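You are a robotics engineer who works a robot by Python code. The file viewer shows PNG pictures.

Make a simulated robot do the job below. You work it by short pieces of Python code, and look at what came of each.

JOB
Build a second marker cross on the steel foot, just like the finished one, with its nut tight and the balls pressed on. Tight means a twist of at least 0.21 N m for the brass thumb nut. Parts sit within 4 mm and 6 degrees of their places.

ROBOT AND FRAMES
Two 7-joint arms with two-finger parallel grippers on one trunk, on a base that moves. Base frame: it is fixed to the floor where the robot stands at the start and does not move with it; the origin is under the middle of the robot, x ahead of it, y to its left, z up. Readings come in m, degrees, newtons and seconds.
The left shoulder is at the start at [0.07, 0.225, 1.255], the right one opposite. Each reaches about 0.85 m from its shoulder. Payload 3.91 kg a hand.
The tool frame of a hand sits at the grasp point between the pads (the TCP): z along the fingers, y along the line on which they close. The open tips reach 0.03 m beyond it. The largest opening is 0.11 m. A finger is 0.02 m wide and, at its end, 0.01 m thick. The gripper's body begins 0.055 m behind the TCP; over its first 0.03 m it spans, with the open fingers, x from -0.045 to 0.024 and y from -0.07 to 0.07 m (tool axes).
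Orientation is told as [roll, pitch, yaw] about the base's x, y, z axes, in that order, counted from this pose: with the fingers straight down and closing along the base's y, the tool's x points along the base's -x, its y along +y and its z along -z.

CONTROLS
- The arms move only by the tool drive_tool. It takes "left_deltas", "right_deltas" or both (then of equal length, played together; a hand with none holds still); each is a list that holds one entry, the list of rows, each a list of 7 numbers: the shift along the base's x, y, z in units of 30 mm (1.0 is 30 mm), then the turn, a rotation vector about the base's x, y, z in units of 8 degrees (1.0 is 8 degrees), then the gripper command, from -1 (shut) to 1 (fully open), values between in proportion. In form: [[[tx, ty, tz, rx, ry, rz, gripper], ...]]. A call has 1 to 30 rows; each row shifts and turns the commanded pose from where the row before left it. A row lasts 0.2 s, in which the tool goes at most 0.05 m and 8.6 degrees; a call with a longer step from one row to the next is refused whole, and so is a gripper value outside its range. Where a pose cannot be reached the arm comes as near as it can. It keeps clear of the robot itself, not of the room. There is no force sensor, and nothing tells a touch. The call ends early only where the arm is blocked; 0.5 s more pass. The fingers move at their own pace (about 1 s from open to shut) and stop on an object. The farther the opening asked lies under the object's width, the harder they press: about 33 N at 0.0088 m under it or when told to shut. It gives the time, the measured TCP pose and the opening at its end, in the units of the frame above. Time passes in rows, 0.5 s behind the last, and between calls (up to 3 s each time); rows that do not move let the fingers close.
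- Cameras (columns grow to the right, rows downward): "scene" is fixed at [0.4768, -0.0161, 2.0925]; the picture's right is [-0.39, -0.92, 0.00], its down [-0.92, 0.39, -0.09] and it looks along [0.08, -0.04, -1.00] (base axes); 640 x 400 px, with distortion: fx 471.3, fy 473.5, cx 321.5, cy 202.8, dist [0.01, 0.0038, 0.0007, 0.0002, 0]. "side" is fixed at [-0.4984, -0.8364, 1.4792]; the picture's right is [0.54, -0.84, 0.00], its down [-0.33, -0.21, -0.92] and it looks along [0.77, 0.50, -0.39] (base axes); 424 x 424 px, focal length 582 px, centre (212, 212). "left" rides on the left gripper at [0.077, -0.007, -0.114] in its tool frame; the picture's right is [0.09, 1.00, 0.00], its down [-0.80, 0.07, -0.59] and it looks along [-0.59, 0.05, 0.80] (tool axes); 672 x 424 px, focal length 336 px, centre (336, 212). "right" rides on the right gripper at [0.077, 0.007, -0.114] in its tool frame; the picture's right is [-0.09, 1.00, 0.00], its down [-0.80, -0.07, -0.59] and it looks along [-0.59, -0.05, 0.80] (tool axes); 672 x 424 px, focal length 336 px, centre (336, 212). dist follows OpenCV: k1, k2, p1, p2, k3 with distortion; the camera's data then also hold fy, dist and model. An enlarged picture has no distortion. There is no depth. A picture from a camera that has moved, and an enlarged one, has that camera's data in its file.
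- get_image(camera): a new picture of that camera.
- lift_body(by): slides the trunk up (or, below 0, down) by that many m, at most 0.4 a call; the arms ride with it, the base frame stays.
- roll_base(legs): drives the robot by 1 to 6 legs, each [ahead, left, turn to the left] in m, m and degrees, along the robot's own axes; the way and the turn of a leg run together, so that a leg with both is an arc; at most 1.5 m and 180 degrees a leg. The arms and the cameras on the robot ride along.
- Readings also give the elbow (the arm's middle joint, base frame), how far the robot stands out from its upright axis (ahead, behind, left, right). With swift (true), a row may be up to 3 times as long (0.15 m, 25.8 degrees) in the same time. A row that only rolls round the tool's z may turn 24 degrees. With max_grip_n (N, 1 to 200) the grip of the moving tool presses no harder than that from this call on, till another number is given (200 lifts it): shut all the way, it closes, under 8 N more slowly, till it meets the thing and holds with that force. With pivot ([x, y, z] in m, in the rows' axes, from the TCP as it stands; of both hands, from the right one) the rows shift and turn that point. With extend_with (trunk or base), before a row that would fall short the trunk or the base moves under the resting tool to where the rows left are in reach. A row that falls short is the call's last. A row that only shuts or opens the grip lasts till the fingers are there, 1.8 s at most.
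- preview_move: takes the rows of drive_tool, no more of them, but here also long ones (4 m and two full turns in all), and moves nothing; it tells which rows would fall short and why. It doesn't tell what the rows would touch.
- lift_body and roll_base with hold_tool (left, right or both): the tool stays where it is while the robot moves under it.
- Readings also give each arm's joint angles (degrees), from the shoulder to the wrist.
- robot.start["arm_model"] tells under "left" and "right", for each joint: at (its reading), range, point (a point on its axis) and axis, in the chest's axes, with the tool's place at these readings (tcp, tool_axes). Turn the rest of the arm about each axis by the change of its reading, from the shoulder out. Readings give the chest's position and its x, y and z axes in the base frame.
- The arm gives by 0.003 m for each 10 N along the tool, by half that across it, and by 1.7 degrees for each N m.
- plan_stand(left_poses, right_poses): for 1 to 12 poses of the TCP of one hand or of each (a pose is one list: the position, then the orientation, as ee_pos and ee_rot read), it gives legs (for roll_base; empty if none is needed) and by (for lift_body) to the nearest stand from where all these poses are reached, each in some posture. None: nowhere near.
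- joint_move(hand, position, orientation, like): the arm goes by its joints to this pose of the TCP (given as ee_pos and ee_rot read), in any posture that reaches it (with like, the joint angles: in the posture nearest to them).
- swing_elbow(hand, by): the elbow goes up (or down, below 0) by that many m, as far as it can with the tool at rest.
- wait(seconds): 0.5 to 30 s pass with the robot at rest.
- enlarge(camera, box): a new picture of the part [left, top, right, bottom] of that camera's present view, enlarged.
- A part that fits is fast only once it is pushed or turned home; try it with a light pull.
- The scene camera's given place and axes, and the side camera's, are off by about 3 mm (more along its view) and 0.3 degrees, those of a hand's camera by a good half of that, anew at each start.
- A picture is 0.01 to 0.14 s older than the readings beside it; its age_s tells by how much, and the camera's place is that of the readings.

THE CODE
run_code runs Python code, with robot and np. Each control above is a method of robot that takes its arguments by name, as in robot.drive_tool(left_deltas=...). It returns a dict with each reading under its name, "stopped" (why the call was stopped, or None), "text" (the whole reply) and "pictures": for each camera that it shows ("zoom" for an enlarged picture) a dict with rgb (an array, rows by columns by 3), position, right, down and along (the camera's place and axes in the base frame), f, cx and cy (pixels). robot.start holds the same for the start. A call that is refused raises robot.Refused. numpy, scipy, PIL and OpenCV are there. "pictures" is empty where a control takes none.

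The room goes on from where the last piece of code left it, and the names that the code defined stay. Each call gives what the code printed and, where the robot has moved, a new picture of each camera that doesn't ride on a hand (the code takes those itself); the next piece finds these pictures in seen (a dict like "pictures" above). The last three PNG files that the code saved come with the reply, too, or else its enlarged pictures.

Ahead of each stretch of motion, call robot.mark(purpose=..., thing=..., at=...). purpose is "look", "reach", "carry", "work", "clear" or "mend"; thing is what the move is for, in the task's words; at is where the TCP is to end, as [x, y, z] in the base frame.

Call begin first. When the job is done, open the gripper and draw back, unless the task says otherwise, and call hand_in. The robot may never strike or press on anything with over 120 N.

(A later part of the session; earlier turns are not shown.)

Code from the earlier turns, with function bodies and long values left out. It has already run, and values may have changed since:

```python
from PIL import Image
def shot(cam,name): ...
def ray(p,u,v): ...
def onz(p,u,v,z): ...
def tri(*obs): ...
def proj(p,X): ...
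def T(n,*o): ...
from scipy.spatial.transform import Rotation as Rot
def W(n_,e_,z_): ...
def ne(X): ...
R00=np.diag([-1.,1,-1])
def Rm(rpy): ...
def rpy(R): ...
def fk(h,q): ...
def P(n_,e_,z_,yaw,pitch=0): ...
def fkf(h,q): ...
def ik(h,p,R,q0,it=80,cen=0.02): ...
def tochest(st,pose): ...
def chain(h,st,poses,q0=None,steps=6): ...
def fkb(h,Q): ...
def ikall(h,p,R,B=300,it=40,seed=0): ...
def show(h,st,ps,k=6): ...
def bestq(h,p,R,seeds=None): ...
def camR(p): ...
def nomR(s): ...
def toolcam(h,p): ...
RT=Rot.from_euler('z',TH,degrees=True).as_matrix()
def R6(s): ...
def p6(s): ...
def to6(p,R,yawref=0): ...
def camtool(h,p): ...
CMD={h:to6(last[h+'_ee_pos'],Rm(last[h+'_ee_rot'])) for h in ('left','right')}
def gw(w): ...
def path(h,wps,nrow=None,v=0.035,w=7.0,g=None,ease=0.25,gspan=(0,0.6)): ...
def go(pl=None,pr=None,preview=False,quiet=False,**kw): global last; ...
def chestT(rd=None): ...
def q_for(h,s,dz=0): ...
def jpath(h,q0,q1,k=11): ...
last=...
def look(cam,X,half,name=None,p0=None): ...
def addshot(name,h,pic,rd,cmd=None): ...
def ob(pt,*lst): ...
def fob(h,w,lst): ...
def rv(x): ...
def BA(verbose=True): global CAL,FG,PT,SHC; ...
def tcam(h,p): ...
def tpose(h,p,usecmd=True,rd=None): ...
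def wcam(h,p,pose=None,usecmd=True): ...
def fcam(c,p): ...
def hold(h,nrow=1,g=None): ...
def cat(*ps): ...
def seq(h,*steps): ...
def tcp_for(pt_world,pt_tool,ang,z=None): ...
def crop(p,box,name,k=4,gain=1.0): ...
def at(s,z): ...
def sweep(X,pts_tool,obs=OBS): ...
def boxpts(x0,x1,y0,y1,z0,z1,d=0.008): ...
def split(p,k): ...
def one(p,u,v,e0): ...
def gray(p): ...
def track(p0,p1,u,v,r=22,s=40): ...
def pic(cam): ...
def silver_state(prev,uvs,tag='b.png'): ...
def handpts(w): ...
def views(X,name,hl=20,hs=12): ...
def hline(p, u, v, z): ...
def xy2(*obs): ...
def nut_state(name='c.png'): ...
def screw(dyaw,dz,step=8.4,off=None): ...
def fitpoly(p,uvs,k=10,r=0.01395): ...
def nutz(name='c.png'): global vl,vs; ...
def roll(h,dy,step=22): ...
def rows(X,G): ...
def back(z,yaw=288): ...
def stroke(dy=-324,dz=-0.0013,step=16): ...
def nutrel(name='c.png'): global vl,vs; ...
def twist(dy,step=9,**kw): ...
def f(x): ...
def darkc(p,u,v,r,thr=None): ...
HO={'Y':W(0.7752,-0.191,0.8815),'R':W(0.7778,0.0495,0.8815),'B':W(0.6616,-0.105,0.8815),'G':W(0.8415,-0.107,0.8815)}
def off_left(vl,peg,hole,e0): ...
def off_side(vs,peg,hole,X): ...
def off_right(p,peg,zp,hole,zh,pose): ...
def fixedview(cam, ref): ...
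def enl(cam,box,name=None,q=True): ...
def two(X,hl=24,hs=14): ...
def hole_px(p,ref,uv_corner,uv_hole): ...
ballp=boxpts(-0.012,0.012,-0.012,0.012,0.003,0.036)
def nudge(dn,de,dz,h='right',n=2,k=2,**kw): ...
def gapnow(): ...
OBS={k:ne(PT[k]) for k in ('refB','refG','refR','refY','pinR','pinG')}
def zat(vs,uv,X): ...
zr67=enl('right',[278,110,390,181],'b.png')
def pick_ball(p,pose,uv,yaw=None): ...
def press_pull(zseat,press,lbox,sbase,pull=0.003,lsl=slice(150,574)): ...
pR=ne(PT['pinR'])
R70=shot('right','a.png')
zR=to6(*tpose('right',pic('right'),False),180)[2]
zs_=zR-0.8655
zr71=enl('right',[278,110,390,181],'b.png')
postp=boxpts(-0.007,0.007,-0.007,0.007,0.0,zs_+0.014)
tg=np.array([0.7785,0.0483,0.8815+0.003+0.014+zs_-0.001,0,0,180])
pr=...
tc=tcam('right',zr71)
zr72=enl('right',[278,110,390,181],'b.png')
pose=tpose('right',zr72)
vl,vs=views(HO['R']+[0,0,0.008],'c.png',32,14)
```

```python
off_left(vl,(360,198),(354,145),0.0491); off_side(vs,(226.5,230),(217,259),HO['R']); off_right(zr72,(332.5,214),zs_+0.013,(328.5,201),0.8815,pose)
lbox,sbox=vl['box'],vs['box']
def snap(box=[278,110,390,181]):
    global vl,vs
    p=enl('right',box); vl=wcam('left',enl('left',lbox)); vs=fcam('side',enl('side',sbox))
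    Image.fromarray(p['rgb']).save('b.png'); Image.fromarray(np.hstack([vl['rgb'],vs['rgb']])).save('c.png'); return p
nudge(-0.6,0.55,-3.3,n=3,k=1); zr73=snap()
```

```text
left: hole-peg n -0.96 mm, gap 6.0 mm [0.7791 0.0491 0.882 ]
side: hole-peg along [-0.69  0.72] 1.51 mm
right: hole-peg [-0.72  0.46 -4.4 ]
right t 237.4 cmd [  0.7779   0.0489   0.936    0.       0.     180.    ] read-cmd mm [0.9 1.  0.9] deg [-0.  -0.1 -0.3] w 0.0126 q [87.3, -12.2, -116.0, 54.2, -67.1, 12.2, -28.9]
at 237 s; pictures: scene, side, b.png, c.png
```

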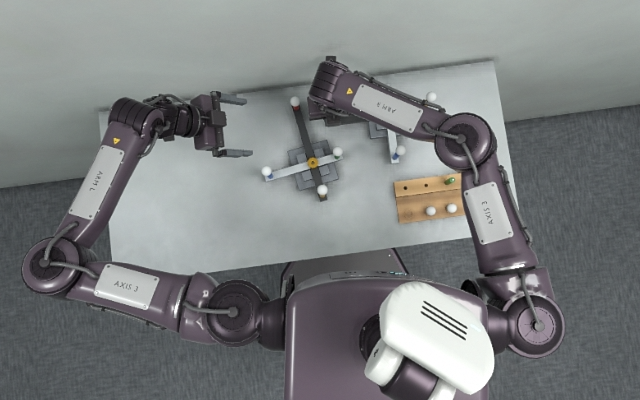

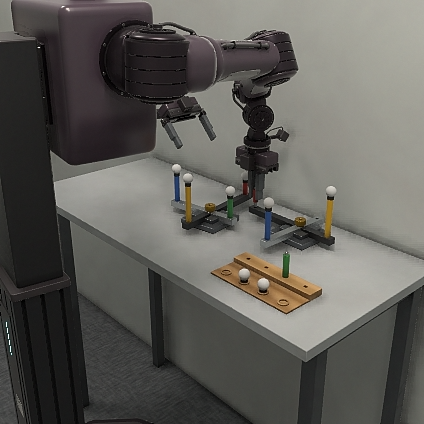

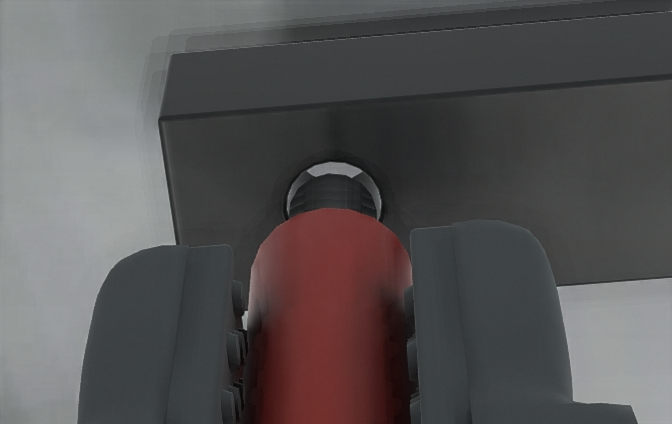

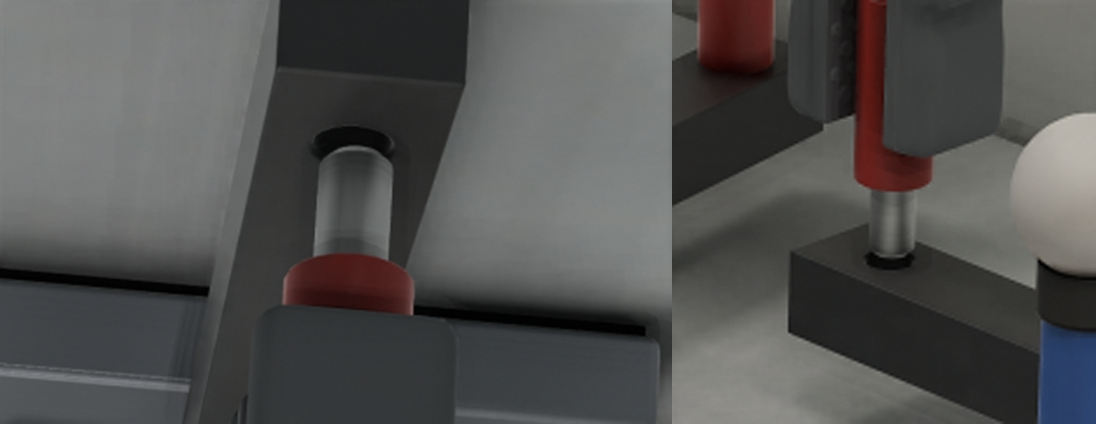

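```python
nudge(-0.35,-0.1,-4.0,n=4,k=1); zr74=snap()
```

```text
right t 238.5 cmd [  0.7775   0.0488   0.932    0.       0.     180.    ] read-cmd mm [-0.9  1.9  0.8] deg [-0.1  0.  -0.3] w 0.0126 q [86.8, -12.5, -116.4, 53.6, -66.9, 12.1, -29.0]
at 239 s; pictures: scene, side, b.png, c.png
```

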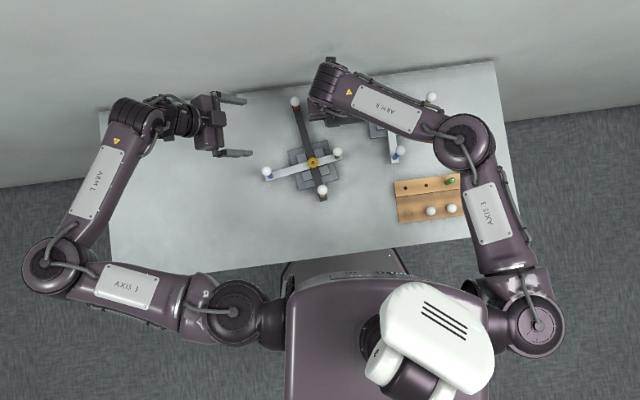

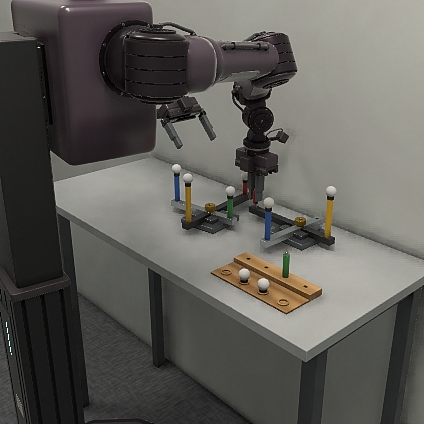

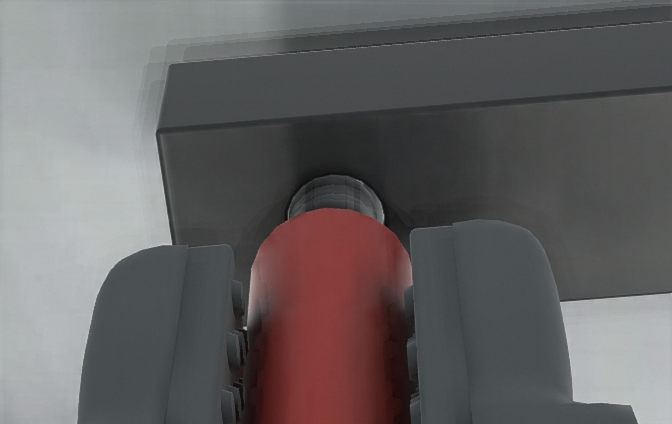

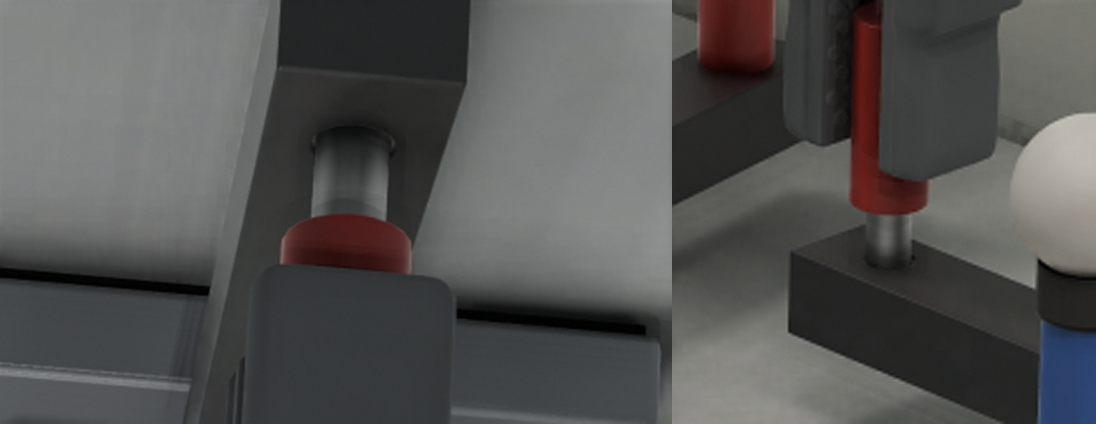

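```python
nudge(0.1,-0.25,-11.6,n=5,k=1); zr75=snap(); s=to6(*tpose('right',zr75,False),180); print('shoulder z',s[2]-zs_)
assert s[2]-zs_<0.8828
lbaseR=list(lbox); sbaseR=list(sbox)
robot.mark(purpose='clear',thing='red post',at=list(p6(CMD['right'])))
go(None,hold('right',1,gw(0.04)))
OBS['Rpost']=np.array([0.7778,0.0491,0.917])
b2=ne(PT['ball2']); tg=np.r_[b2[0]+0.0005,b2[1]-0.0008,0.912,0,0,180]
pr=seq('right',lambda:path('right',[[0.765,0.047,0.95,0,0,180],[0.73,-0.01,0.985,0,0,180],[0.60,-0.04,0.99,0,0,180],[0.53,-0.14,0.96,0,0,180],[0.513,-0.178,0.932,0,0,180],tg],nrow=17,ease=0.3),lambda:hold('right',1))
sweep(pr[0],handpts(0.04),OBS)
pr2=seq('right',lambda:path('right',[[0.765,0.047,0.95,0,0,180],[0.72,-0.01,1.0,0,0,180],[0.64,-0.085,1.035,0,0,180],[0.55,-0.16,0.985,0,0,180],[0.514,-0.179,0.938,0,0,180],tg],nrow=17,ease=0.3),lambda:hold('right',1))
sweep(pr2[0],handpts(0.04),OBS); o=go(None,pr2,preview=True)
```

```text
right t 239.8 cmd [  0.7776   0.0485   0.9204   0.       0.     180.    ] read-cmd mm [0.8 2.1 1.1] deg [-0.1 -0.1 -0.3] w 0.0126 q [85.4, -13.3, -117.3, 52.0, -66.0, 11.8, -29.5]
shoulder z 0.8804349303597538
right t 240.8 cmd [  0.7776   0.0485   0.9204   0.       0.     180.    ] read-cmd mm [-0.5  1.   0.2] deg [-0.1  0.  -0.2] w 0.0404 q [85.3, -13.3, -117.4, 51.9, -66.0, 11.8, -29.5]
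clear {'refB': 0.116, 'refG': 0.017, 'refR': 0.035, 'refY': 0.06, 'pinG': 0.048, 'Yball': 0.107, 'Bball': 0.028, 'Rpost': 0.004} n max 0.878
clear {'refB': 0.116, 'refG': 0.024, 'refR': 0.035, 'refY': 0.098, 'pinG': 0.037, 'Yball': 0.113, 'Bball': 0.014, 'Rpost': 0.006} n max 0.878
right_deltas 18 max step 0.04017136030515582 0.0
every row is in reach
at 241 s; pictures: scene, side, b.png, c.png
```

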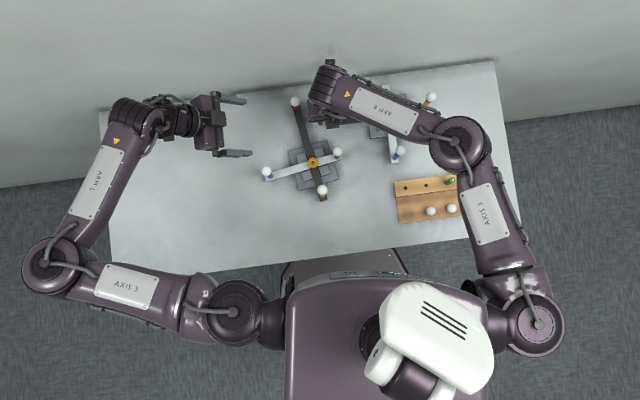

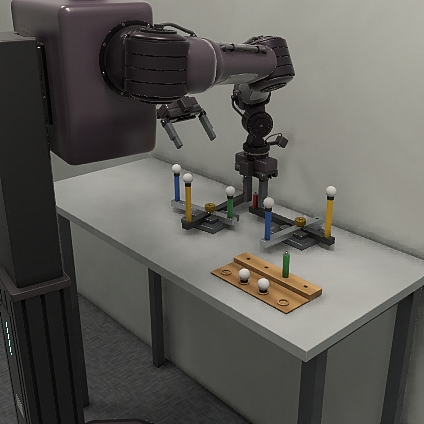

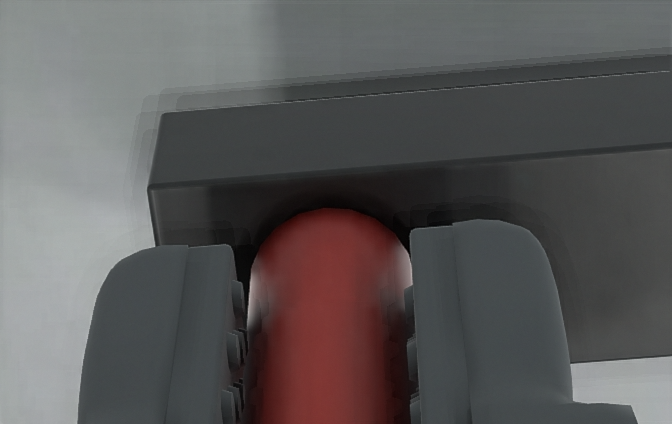

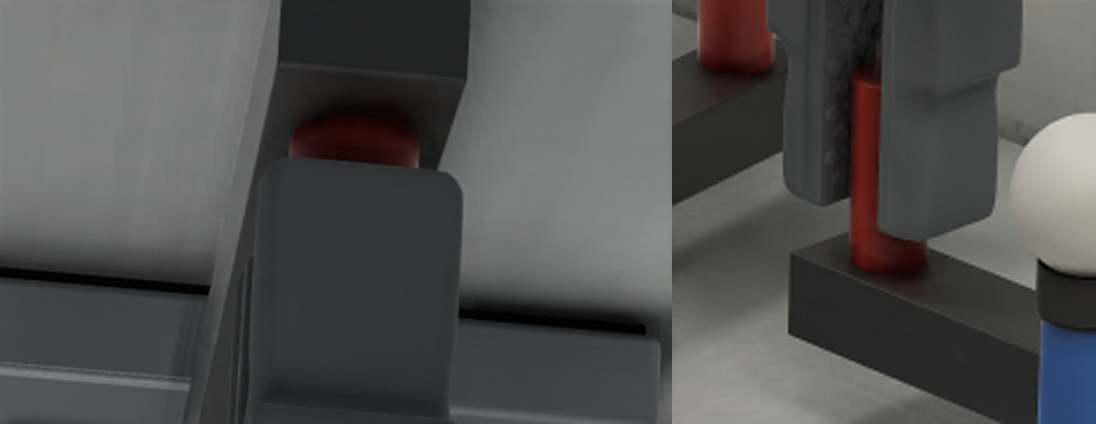

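```python
pr2=seq('right',lambda:path('right',[[0.767,0.047,0.952,0,0,180],[0.725,-0.005,1.01,0,0,180],[0.64,-0.085,1.045,0,0,180],[0.55,-0.16,0.992,0,0,180],[0.514,-0.179,0.938,0,0,180],tg],nrow=18,ease=0.3),lambda:hold('right',1))
sweep(pr2[0],handpts(0.04),OBS)
robot.mark(purpose='reach',thing='ball',at=list(p6(at(tg,0.889))))
go(None,pr2); zr76=enl('right',[278,110,390,181],'b.png'); pose=tpose('right',zr76); print(to6(*pose,180))
u,v,c_=track(zr67,zr76,334,150,r=60,s=40); print(u,v+138,c_)
```

```text
clear {'refB': 0.117, 'refG': 0.032, 'refR': 0.035, 'refY': 0.106, 'pinG': 0.038, 'Yball': 0.121, 'Bball': 0.025, 'Rpost': 0.006} n max 0.878
right t 244.7 cmd [  0.5125  -0.1797   0.912    0.       0.     180.    ] read-cmd mm [-0.6  1.7  1.8] deg [-0.2 -0.1 -0.3] w 0.0404 q [88.6, 48.0, -126.4, 129.3, -59.9, -23.7, -23.2]
[  0.512   -0.1784   0.9135  -0.1081  -0.0221 179.8154]
336.49830201268196 284.5654736161232 0.9950154423713684
at 245 s; pictures: scene, side, b.png
```

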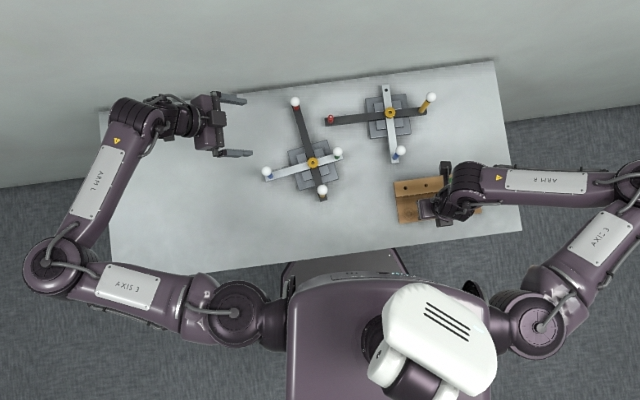

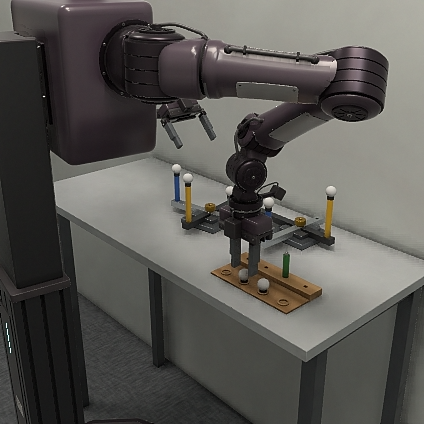

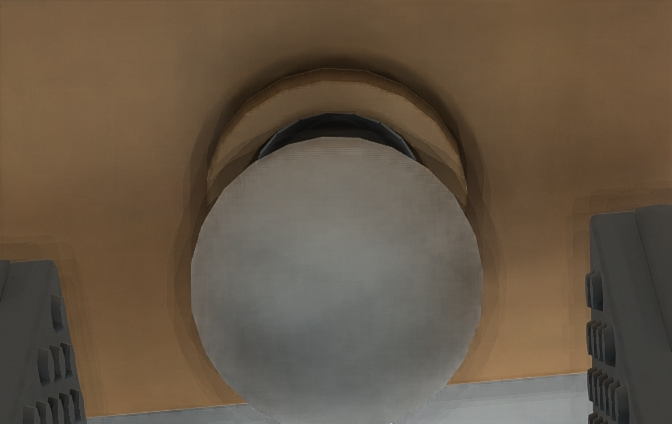

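```python
BT=pick_ball(zr76,pose,(336.5,284.6))
assert last['right_gripper_width']>0.02
tg=np.array([0.7773-BT[0],0.0486,0.9453+BT[2],0,0,180]); print(tg)
robot.mark(purpose='carry',thing='ball',at=list(p6(tg)))
pr=seq('right',lambda:path('right',[at(CMD['right'],0.915),[0.545,-0.162,0.995,0,0,180],[0.64,-0.085,1.05,0,0,180],[0.725,-0.005,1.02,0,0,180],[0.77,0.042,0.978,0,0,180],tg],nrow=21,ease=0.3),lambda:hold('right',2))
sweep(pr[0],np.vstack([handpts(0.024),ballp]),OBS)
go(None,pr); zr77=enl('right',[278,110,390,205],'b.png'); pose=tpose('right',zr77); print(to6(*pose,180))
PR=W(0.7778,0.0491,0.925); vl,vs=views(PR,'c.png',34,14)
```

```text
ball [ 0.5121 -0.1788  0.874 ] offset [ 0.1 -0.4]
right t 246.8 cmd [  0.5125  -0.1802   0.8886   0.       0.     180.    ] read-cmd mm [-0.2  1.8  1. ] deg [-0.2  0.1 -0.3] w 0.0232 q [82.3, 48.5, -123.8, 125.6, -58.9, -26.4, -27.1]
grasp z 0.8894323044247637 ball in tool [-0.0004 -0.0001  0.0154] 0.9854850769042969
[  0.7777   0.0486   0.9607   0.       0.     180.    ]
clear {'refB': 0.125, 'refG': 0.041, 'refR': 0.055, 'refY': 0.112, 'pinG': 0.036, 'Yball': 0.126, 'Bball': 0.03, 'Rpost': -0.003} n max 0.878
right t 251.5 cmd [  0.7777   0.0486   0.9607   0.       0.     180.    ] read-cmd mm [0.3 2.1 2.8] deg [-0.2  0.1 -0.3] w 0.0232 q [94.1, -12.7, -121.0, 59.1, -63.8, 19.1, -23.2]
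[  0.7779   0.0498   0.9624  -0.1501   0.0516 179.7562]
at 252 s; pictures: scene, side, a.png, b.png, c.png
```

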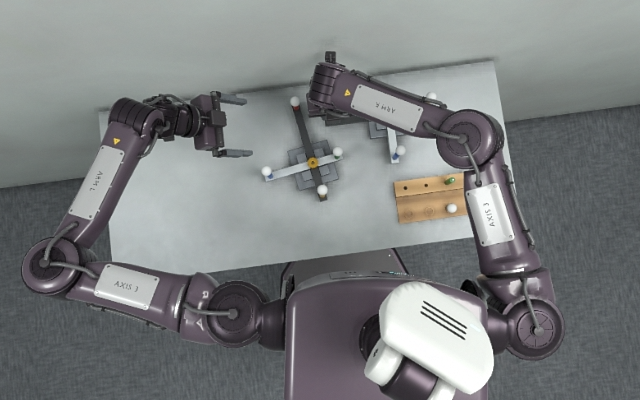

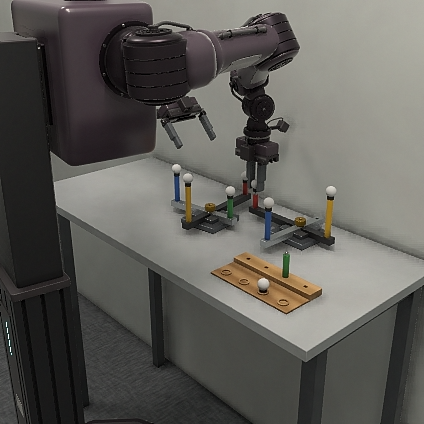

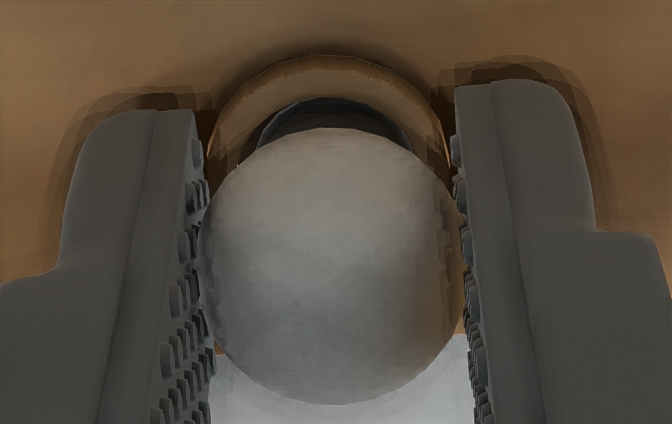

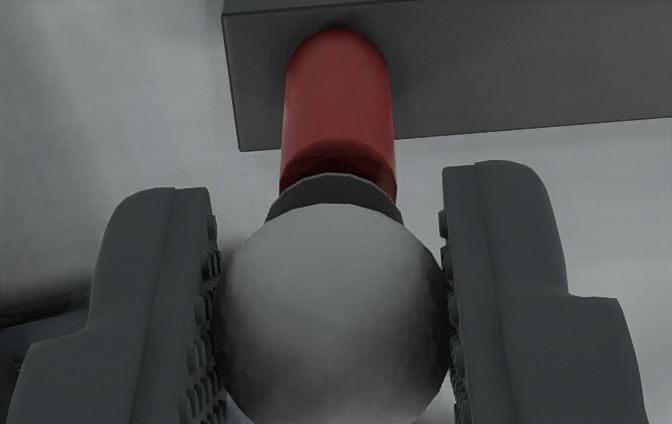

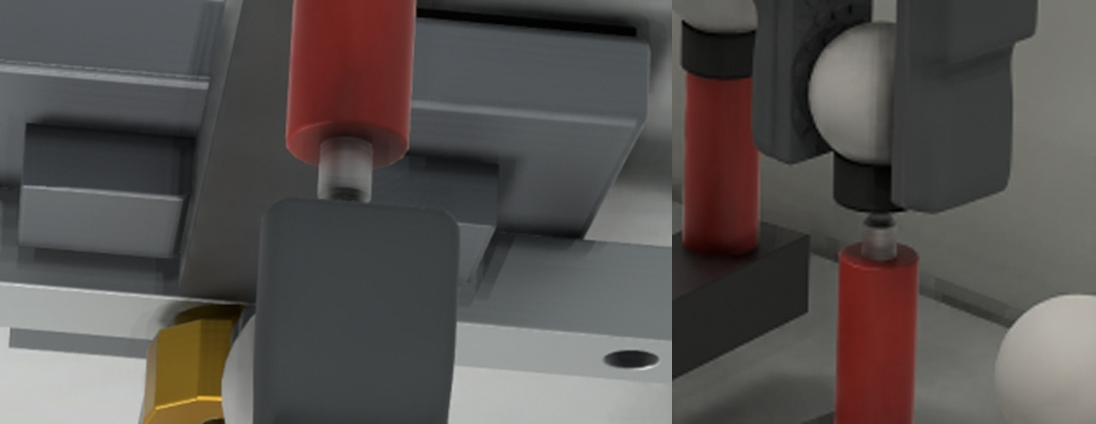

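```python
pin=ne(one(vl,345,185,0.0491)); fing=ne(one(vl,360,235,0.0491+0.0116+0.006)); print(pin,fing,'pin - ball n (mm)',(pin[0]-fing[0]-BT[0])*1000)
print('ball left edge',ne(one(vl,222,385,0.0491)),'+0.0125')
print('gap',zat(vs,(206,197),PR)-zat(vs,(208,218),PR), 'collar to post top',zat(vs,(206,197),PR)-zat(vs,(206.5,257),PR))
```

```text
[0.7791 0.0491 0.9216] [0.7792 0.0667 0.9345] pin - ball n (mm) 0.2141221438781843
ball left edge [0.7666 0.0491 0.9462] +0.0125
gap 0.003875149654612886 collar to post top 0.011117213763442324
at 252 s; pictures: none, as the robot has not moved
```

```python
lbox,sbox2=vl['box'],vs['box']; zh=CMD['right'][2]; s_h=enl('side',sbox2); sfoot0=enl('side',[305,222,345,262])
robot.mark(purpose='work',thing='ball',at=list(p6(at(CMD['right'],zh-0.012))))
t0=CMD['right']+[0.0002,-0.0002,0,0,0,0]
go(None,seq('right',lambda:path('right',[at(t0,zh-0.002)],nrow=2),lambda:path('right',[at(t0,zh-0.0085)],nrow=6,ease=0.1),lambda:hold('right',1)))
l1=enl('left',lbox); s1=enl('side',sbox2); Image.fromarray(np.hstack([l1['rgb'],s1['rgb']])).save('c.png'); zr78=enl('right',[278,110,390,205],'b.png')
print('finger travel mm',(track(s_h,s1,262,205,r=22,s=70)[1]-205)/5.2)
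```

```text
right t 253.4 cmd [  0.7779   0.0484   0.9522   0.       0.     180.    ] read-cmd mm [-0.6  0.6  2.1] deg [-0.2  0.1 -0.3] w 0.0232 q [93.2, -12.8, -121.5, 58.6, -63.2, 18.7, -23.3]
finger travel mm 8.756307632877276
at 253 s; pictures: scene, side, c.png, b.png
```

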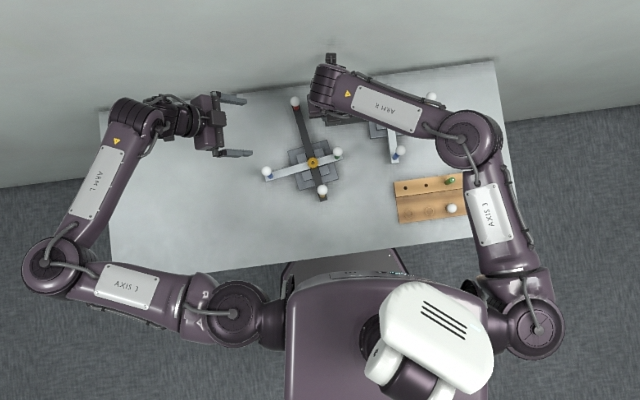

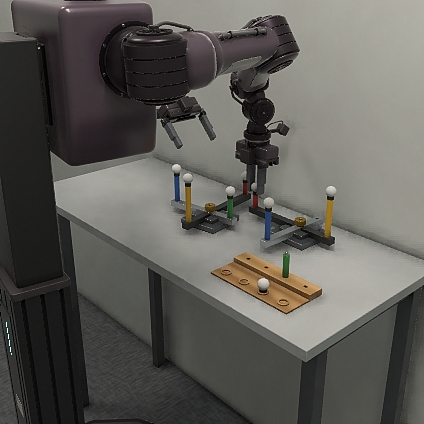

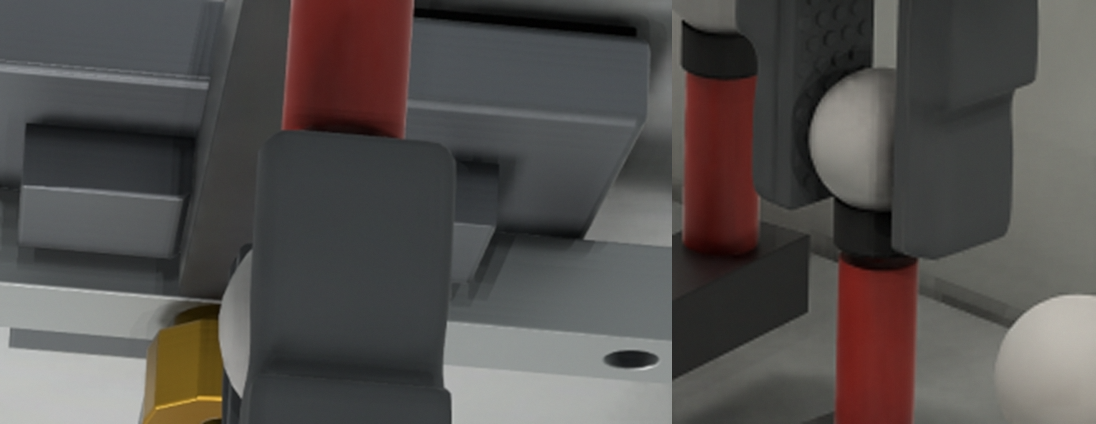

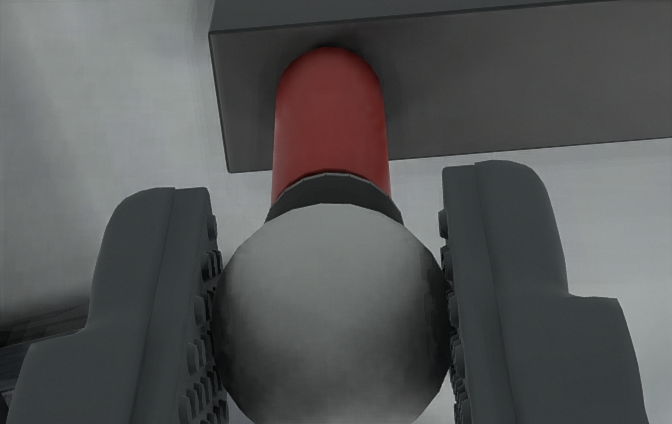

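```python
c0=CMD['right']+[0.0001,0.0005,0,0,0,0]
go(None,seq('right',lambda:path('right',[at(c0,0.9467)],nrow=5,ease=0.2),lambda:hold('right',2)))
sa=enl('side',sbox2); sba=enl('side',sbaseR); sf=enl('side',sfoot0['box'])
print('finger travel mm',(track(s_h,sa,262,205,r=22,s=80)[1]-205)/5.2,'cmd',(zh-0.9467)*1000)
Image.fromarray(np.vstack([np.hstack([sa['rgb'],sba['rgb']]),np.hstack([sfoot0['rgb'],sf['rgb']])])).save('a.png')
print([np.round(np.array(track(sfoot0,sf,*uv,r=25,s=15)[:2])-uv,2) for uv in [(290,180),(100,270)]])
```

```text
right t 254.9 cmd [  0.778    0.0489   0.9467   0.       0.     180.    ] read-cmd mm [0.6 1.3 4.6] deg [-0.3  0.  -0.4] w 0.0232 q [92.6, -13.5, -122.0, 57.4, -63.1, 18.8, -23.6]
finger travel mm 11.107623620102038 cmd 14.032304424763776
[array([-0.13, -1.98]), array([ 0.05, -0.03])]
at 255 s; pictures: scene, side, a.png
```

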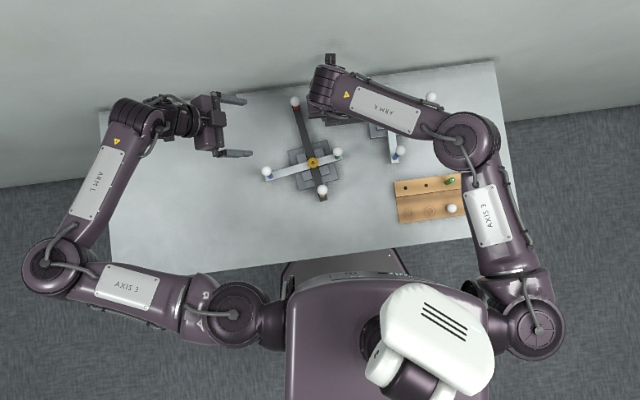

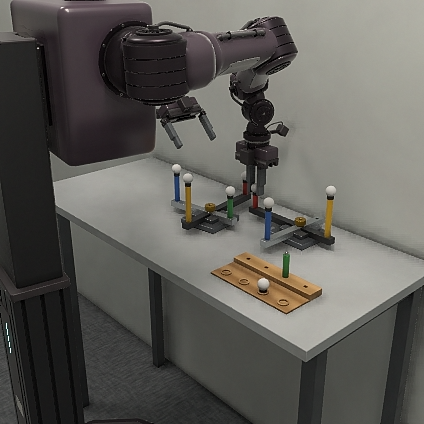

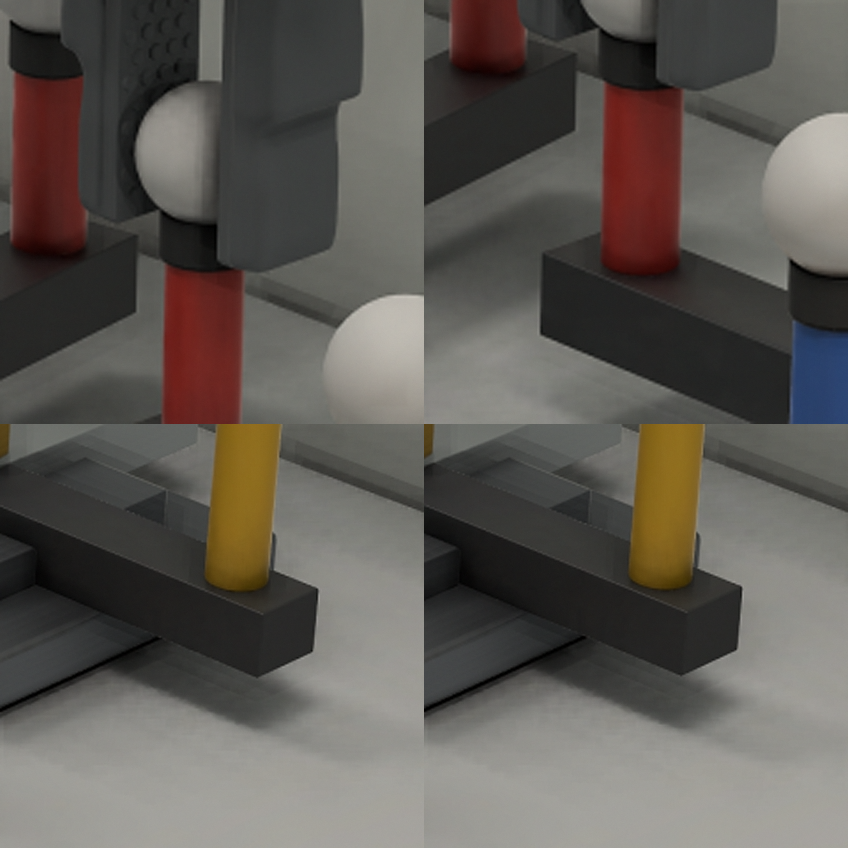

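```python
go(None,seq('right',lambda:path('right',[at(c0,0.9528)],nrow=3),lambda:hold('right',1)))
sb_=enl('side',sbaseR); Image.fromarray(np.hstack([sba['rgb'],sb_['rgb']])).save('a.png')
```

```text
right t 255.8 cmd [  0.778    0.0489   0.9528   0.       0.     180.    ] read-cmd mm [0.3 1.2 1. ] deg [-0.2  0.1 -0.3] w 0.0232 q [93.1, -12.9, -121.5, 58.4, -63.2, 18.7, -23.4]
at 256 s; pictures: scene, side, a.png
```

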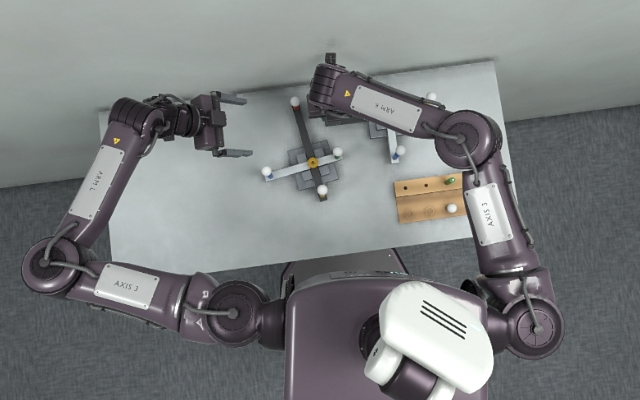

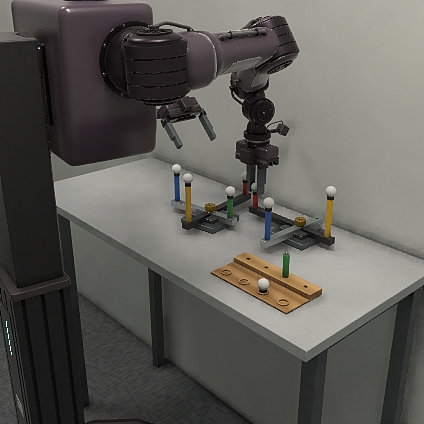

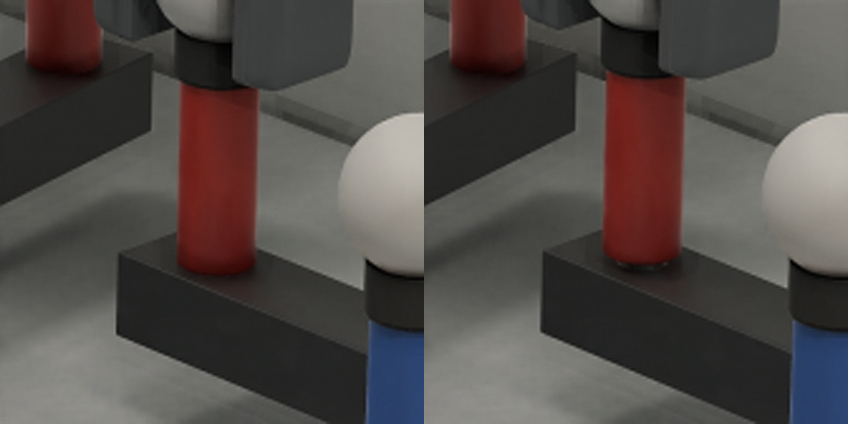

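```python
robot.mark(purpose='clear',thing='ball',at=list(p6(at(c0,0.9495))))
go(None,seq('right',lambda:path('right',[at(c0,0.9492)],nrow=2),lambda:hold('right',1),lambda:hold('right',1,gw(0.042))))
OBS.pop('Rpost'); OBS['Rball']=np.array([0.7778,0.0491,0.936]); OBS['pinG']=ne(PT['pinG'])-[0,0,0.005]
def lean(yaw,l): return to6(np.zeros(3),RT@Rot.from_euler('ZY',[yaw,-l],degrees=True).as_matrix()@R00,yaw)[3:]
AG=lean(8,15); print(AG)
pG=ne(PT['pinG']); HO['G']=W(0.8412,-0.107,0.8815)
tgG=tcp_for(W(pG[0],pG[1]-0.0008,0.909-0.0116),np.array([0,0,0.012]),AG); print(tgG)
plG=tcp_for(W(0.8412,-0.107,0.925-0.0116),np.array([0,0,0.012]),AG)
b3=ne(PT['ball3']); tgB=tcp_for(W(b3[0],b3[1],0.874),np.array([0,0,0.016]),AG); plB=tcp_for(W(0.8412,-0.107,0.965),np.array([0,0,0.016]),AG)
for s in (tgG,plG,tgB,plB):
    q,mg,pts=q_for('right',s); print(s.round(3),q.round(0),round(mg),'j5',pts[4].round(3))
def handpts(w):
    return np.vstack([boxpts(-0.03,0.027,-0.072,0.072,-0.11,-0.055,0.008),boxpts(-0.05,-0.03,-0.022,0.022,-0.11,-0.055,0.01),boxpts(0.04,0.1,-0.02,0.022,-0.145,-0.1,0.012),boxpts(-0.01,0.01,w/2,w/2+0.016,-0.055,0.03),boxpts(-0.01,0.01,-w/2-0.016,-w/2,-0.055,0.03)])
sweep(np.array([plG,at(plG,0.96)]),handpts(0.034),OBS)
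pr=seq('right',lambda:path('right',[[0.765,0.045,0.985,0,0,172],[0.715,-0.02,1.035,0,0,135],[0.645,-0.12,1.05,0,-2,85],[0.592,-0.21,1.0,1,-9,35],np.r_[tgG[:2],0.95,AG+[0,0,3]],tgG],nrow=27,ease=0.15,g=gw(0.034),gspan=(0.3,0.6)),lambda:hold('right',2))
sweep(pr[0],handpts(0.04),OBS); o=go(None,pr,preview=True)
```

```text
right t 257.1 cmd [  0.778    0.0489   0.9492   0.       0.     180.    ] read-cmd mm [ 1.2  0.5 -0.2] deg [-0.3  0.1 -0.3] w 0.042 q [92.6, -13.6, -122.0, 57.2, -63.1, 19.0, -23.7]
[  2.1356 -14.8506   8.2784]
[  0.5775  -0.2348   0.909    2.1356 -14.8506   8.2784]
[  0.577  -0.235   0.909   2.136 -14.851   8.278] [ 62.  71. -97. 125. -51. -33. 115.] 19 j5 [ 0.534 -0.279  1.157]
[  0.838  -0.107   0.925   2.136 -14.851   8.278] [  87.   15. -115.   70.  -53.   -4.  130.] 31 j5 [ 0.774 -0.12   1.182]
[  0.508  -0.235   0.889   2.136 -14.851   8.278] [  54.   79. -102.  132.  -36.  -40.  104.] 12 j5 [ 0.463 -0.288  1.131]
[  0.837  -0.108   0.98    2.136 -14.851   8.278] [  97.   16. -119.   77.  -54.    2.  136.] 28 j5 [ 0.768 -0.116  1.236]
clear {'refB': 0.283, 'refG': 0.126, 'refR': 0.164, 'refY': 0.221, 'pinG': 0.17, 'Yball': 0.014, 'Bball': 0.045, 'Rball': 0.085} n max 0.875
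clear {'refB': 0.13, 'refG': 0.051, 'refR': 0.048, 'refY': 0.127, 'pinG': 0.007, 'Yball': 0.1, 'Bball': 0.033, 'Rball': 0.006} n max 0.878
right_deltas 29 max step 0.021134692084923974 8.948951730623568
every row is in reach
at 257 s; pictures: scene, side
```

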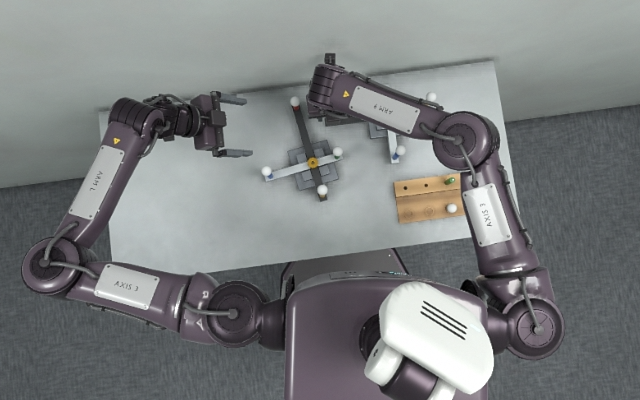

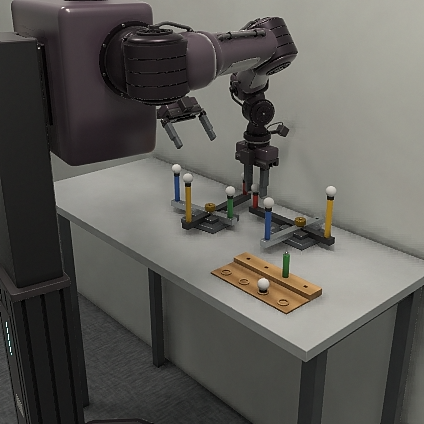

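```python
print(OBS)
wps=[[0.765,0.045,0.985,0,0,172],[0.715,-0.02,1.035,0,0,135],[0.645,-0.12,1.05,0,-2,85],[0.592,-0.21,1.0,1,-9,35],np.r_[tgG[:2],0.95,AG+[0,0,3]],tgG]
pr=path('right',wps,nrow=30,w=6,g=gw(0.034),gspan=(0.3,0.6))
sweep(pr[0],handpts(0.042))
o=go(None,pr,preview=True)
print(pr[0][-8:])
p=shot('scene','a.png'); p=shot('left','b.png'); p=shot('right','c.png')
```

```text
{'refB': array([0.6525, 0.2224, 0.9736]), 'refG': array([0.682 , 0.0449, 0.9534]), 'refR': array([0.8237, 0.1341, 0.9366]), 'refY': array([0.5876, 0.095 , 0.9965]), 'pinG': array([ 0.5806, -0.2335,  0.9187]), 'Yball': array([ 0.775 , -0.1905,  0.996 ]), 'Bball': array([ 0.6613, -0.1043,  0.973 ]), 'Rball': array([0.7778, 0.0491, 0.936 ])}
clear {'refB': 0.13, 'refG': 0.051, 'refR': 0.047, 'refY': 0.127, 'pinB': 0.034, 'pinR': 0.006, 'pinG': 0.008, 'pinY': -0.008} n max 0.878
right_deltas 30 max step 0.021262166844197985 8.367925658046218
every row is in reach
[[  0.5874  -0.2178   0.9917   1.261  -10.4499  28.8797]
 [  0.5822  -0.2267   0.9801   1.682  -12.6053  21.4054]
 [  0.5789  -0.2324   0.9675   1.9938 -14.155   15.7195]
 [  0.5776  -0.2346   0.9543   2.1277 -14.8119  12.0846]
 [  0.5775  -0.2348   0.9395   2.1356 -14.8506  10.0963]
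 [  0.5775  -0.2348   0.9232   2.1356 -14.8506   8.9918]
 [  0.5775  -0.2348   0.9125   2.1356 -14.8506   8.4429]
 [  0.5775  -0.2348   0.909    2.1356 -14.8506   8.2784]]
at 257 s; pictures: scene, side, a.png, b.png, c.png
```

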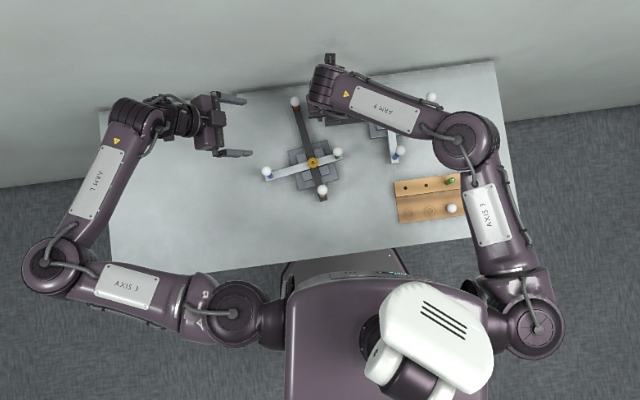

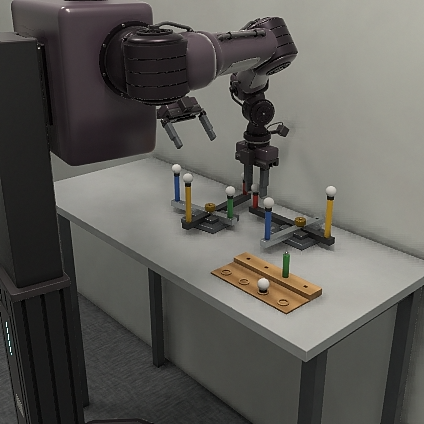

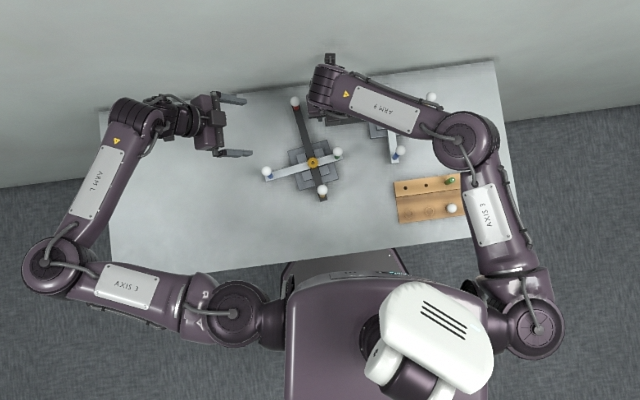

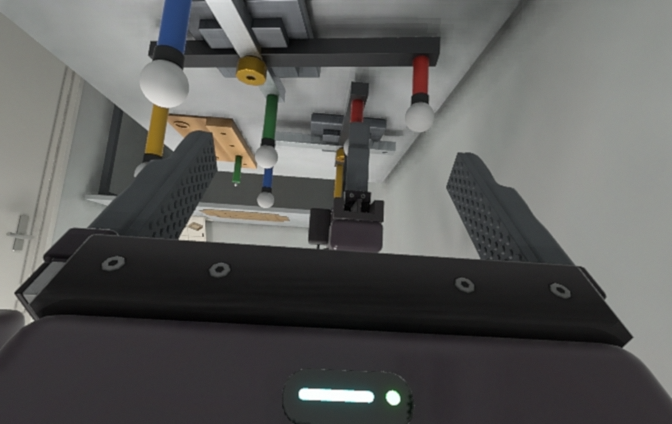

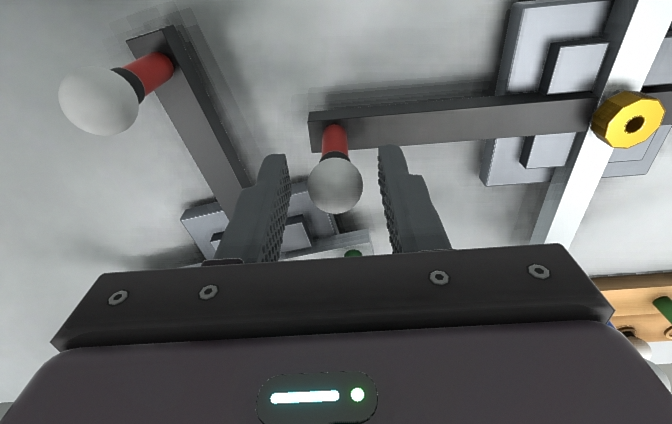

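```python
sweep(pr[0],handpts(0.042),OBS)
sweep(pr[0][:6],handpts(0.042),OBS)
sweep(pr[0][-8:],handpts(0.034),OBS)
print(pr[0][:10], pr[1])
# where is the pin top in tool coordinates at tgG
Xp=W(0.5806,-0.2335,0.9237)
print('pin top in tool', R6(tgG).T@(Xp-p6(tgG)), 'body top', R6(tgG).T@(W(0.5806,-0.2335,0.9157)-p6(tgG)), 'rack', R6(tgG).T@(W(0.5806,-0.2335,0.8655)-p6(tgG)))
hp=handpts(0.012); Pw=p6(tgG)+hp@R6(tgG).T; print('lowest',Pw[:,2].min())
```

```text
clear {'refB': 0.13, 'refG': 0.051, 'refR': 0.047, 'refY': 0.127, 'pinG': 0.008, 'Yball': 0.099, 'Bball': 0.033, 'Rball': 0.007} n max 0.878
clear {'refB': 0.13, 'refG': 0.054, 'refR': 0.047, 'refY': 0.127, 'pinG': 0.269, 'Yball': 0.152, 'Bball': 0.11, 'Rball': 0.007} n max 0.878
clear {'refB': 0.368, 'refG': 0.217, 'refR': 0.371, 'refY': 0.23, 'pinG': 0.004, 'Yball': 0.145, 'Bball': 0.085, 'Rball': 0.277} n max 0.637
[[  0.778    0.0489   0.9492   0.       0.     180.    ]
 [  0.7771   0.0488   0.9519   0.       0.     179.4763]
 [  0.7745   0.0482   0.9601   0.       0.     177.905 ]
 [  0.7702   0.047    0.9732   0.       0.     175.2863]
 [  0.7644   0.0447   0.9859   0.       0.     171.62  ]
 [  0.7576   0.0402   0.9962   0.       0.     166.9061]
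 [  0.7496   0.032    1.007    0.       0.     161.1443]
 [  0.7405   0.0196   1.0174   0.       0.     154.3347]
 [  0.7303   0.0034   1.0265   0.       0.     146.4781]
 [  0.7199  -0.013    1.0329   0.       0.     138.6229]] [-0.2364 -0.2364 -0.2364 -0.2364 -0.2364 -0.2364 -0.2364 -0.2364 -0.2364 -0.2525 -0.2687 -0.2848 -0.301  -0.3172 -0.3333 -0.3495 -0.3657 -0.3818
 -0.3818 -0.3818 -0.3818 -0.3818 -0.3818 -0.3818 -0.3818 -0.3818 -0.3818 -0.3818 -0.3818 -0.3818]
pin top in tool [-0.007   0.0008 -0.0134] body top [-0.0049  0.0008 -0.0056] rack [0.0081 0.0008 0.0429]
lowest 0.8774251446757716
at 257 s; pictures: none, as the robot has not moved
```

```python
robot.mark(purpose='reach',thing='green post',at=[float(x) for x in p6(tgG)])
o=go(None,pr)
p=shot('right','a.png'); pz=enl('right',[278,100,390,171],'b.png')
pose=tpose('right',pz)
print(to6(*pose,8))
vl,vs=views(W(0.5806,-0.2335,0.895),'c.png',20,20)
```

```text
right t 263.4 cmd [  0.5775  -0.2348   0.909    2.1356 -14.8506   8.2784] read-cmd mm [-1.3  1.5  1.6] deg [-0.12  0.29 -0.32] w 0.0341 q [83.7, 65.8, -122.2, 125.4, -45.1, -31.5, 121.0]
[  0.5768  -0.2342   0.9101   2.0296 -14.7116   8.0186]
at 263 s; pictures: scene, side, a.png, b.png, c.png
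```

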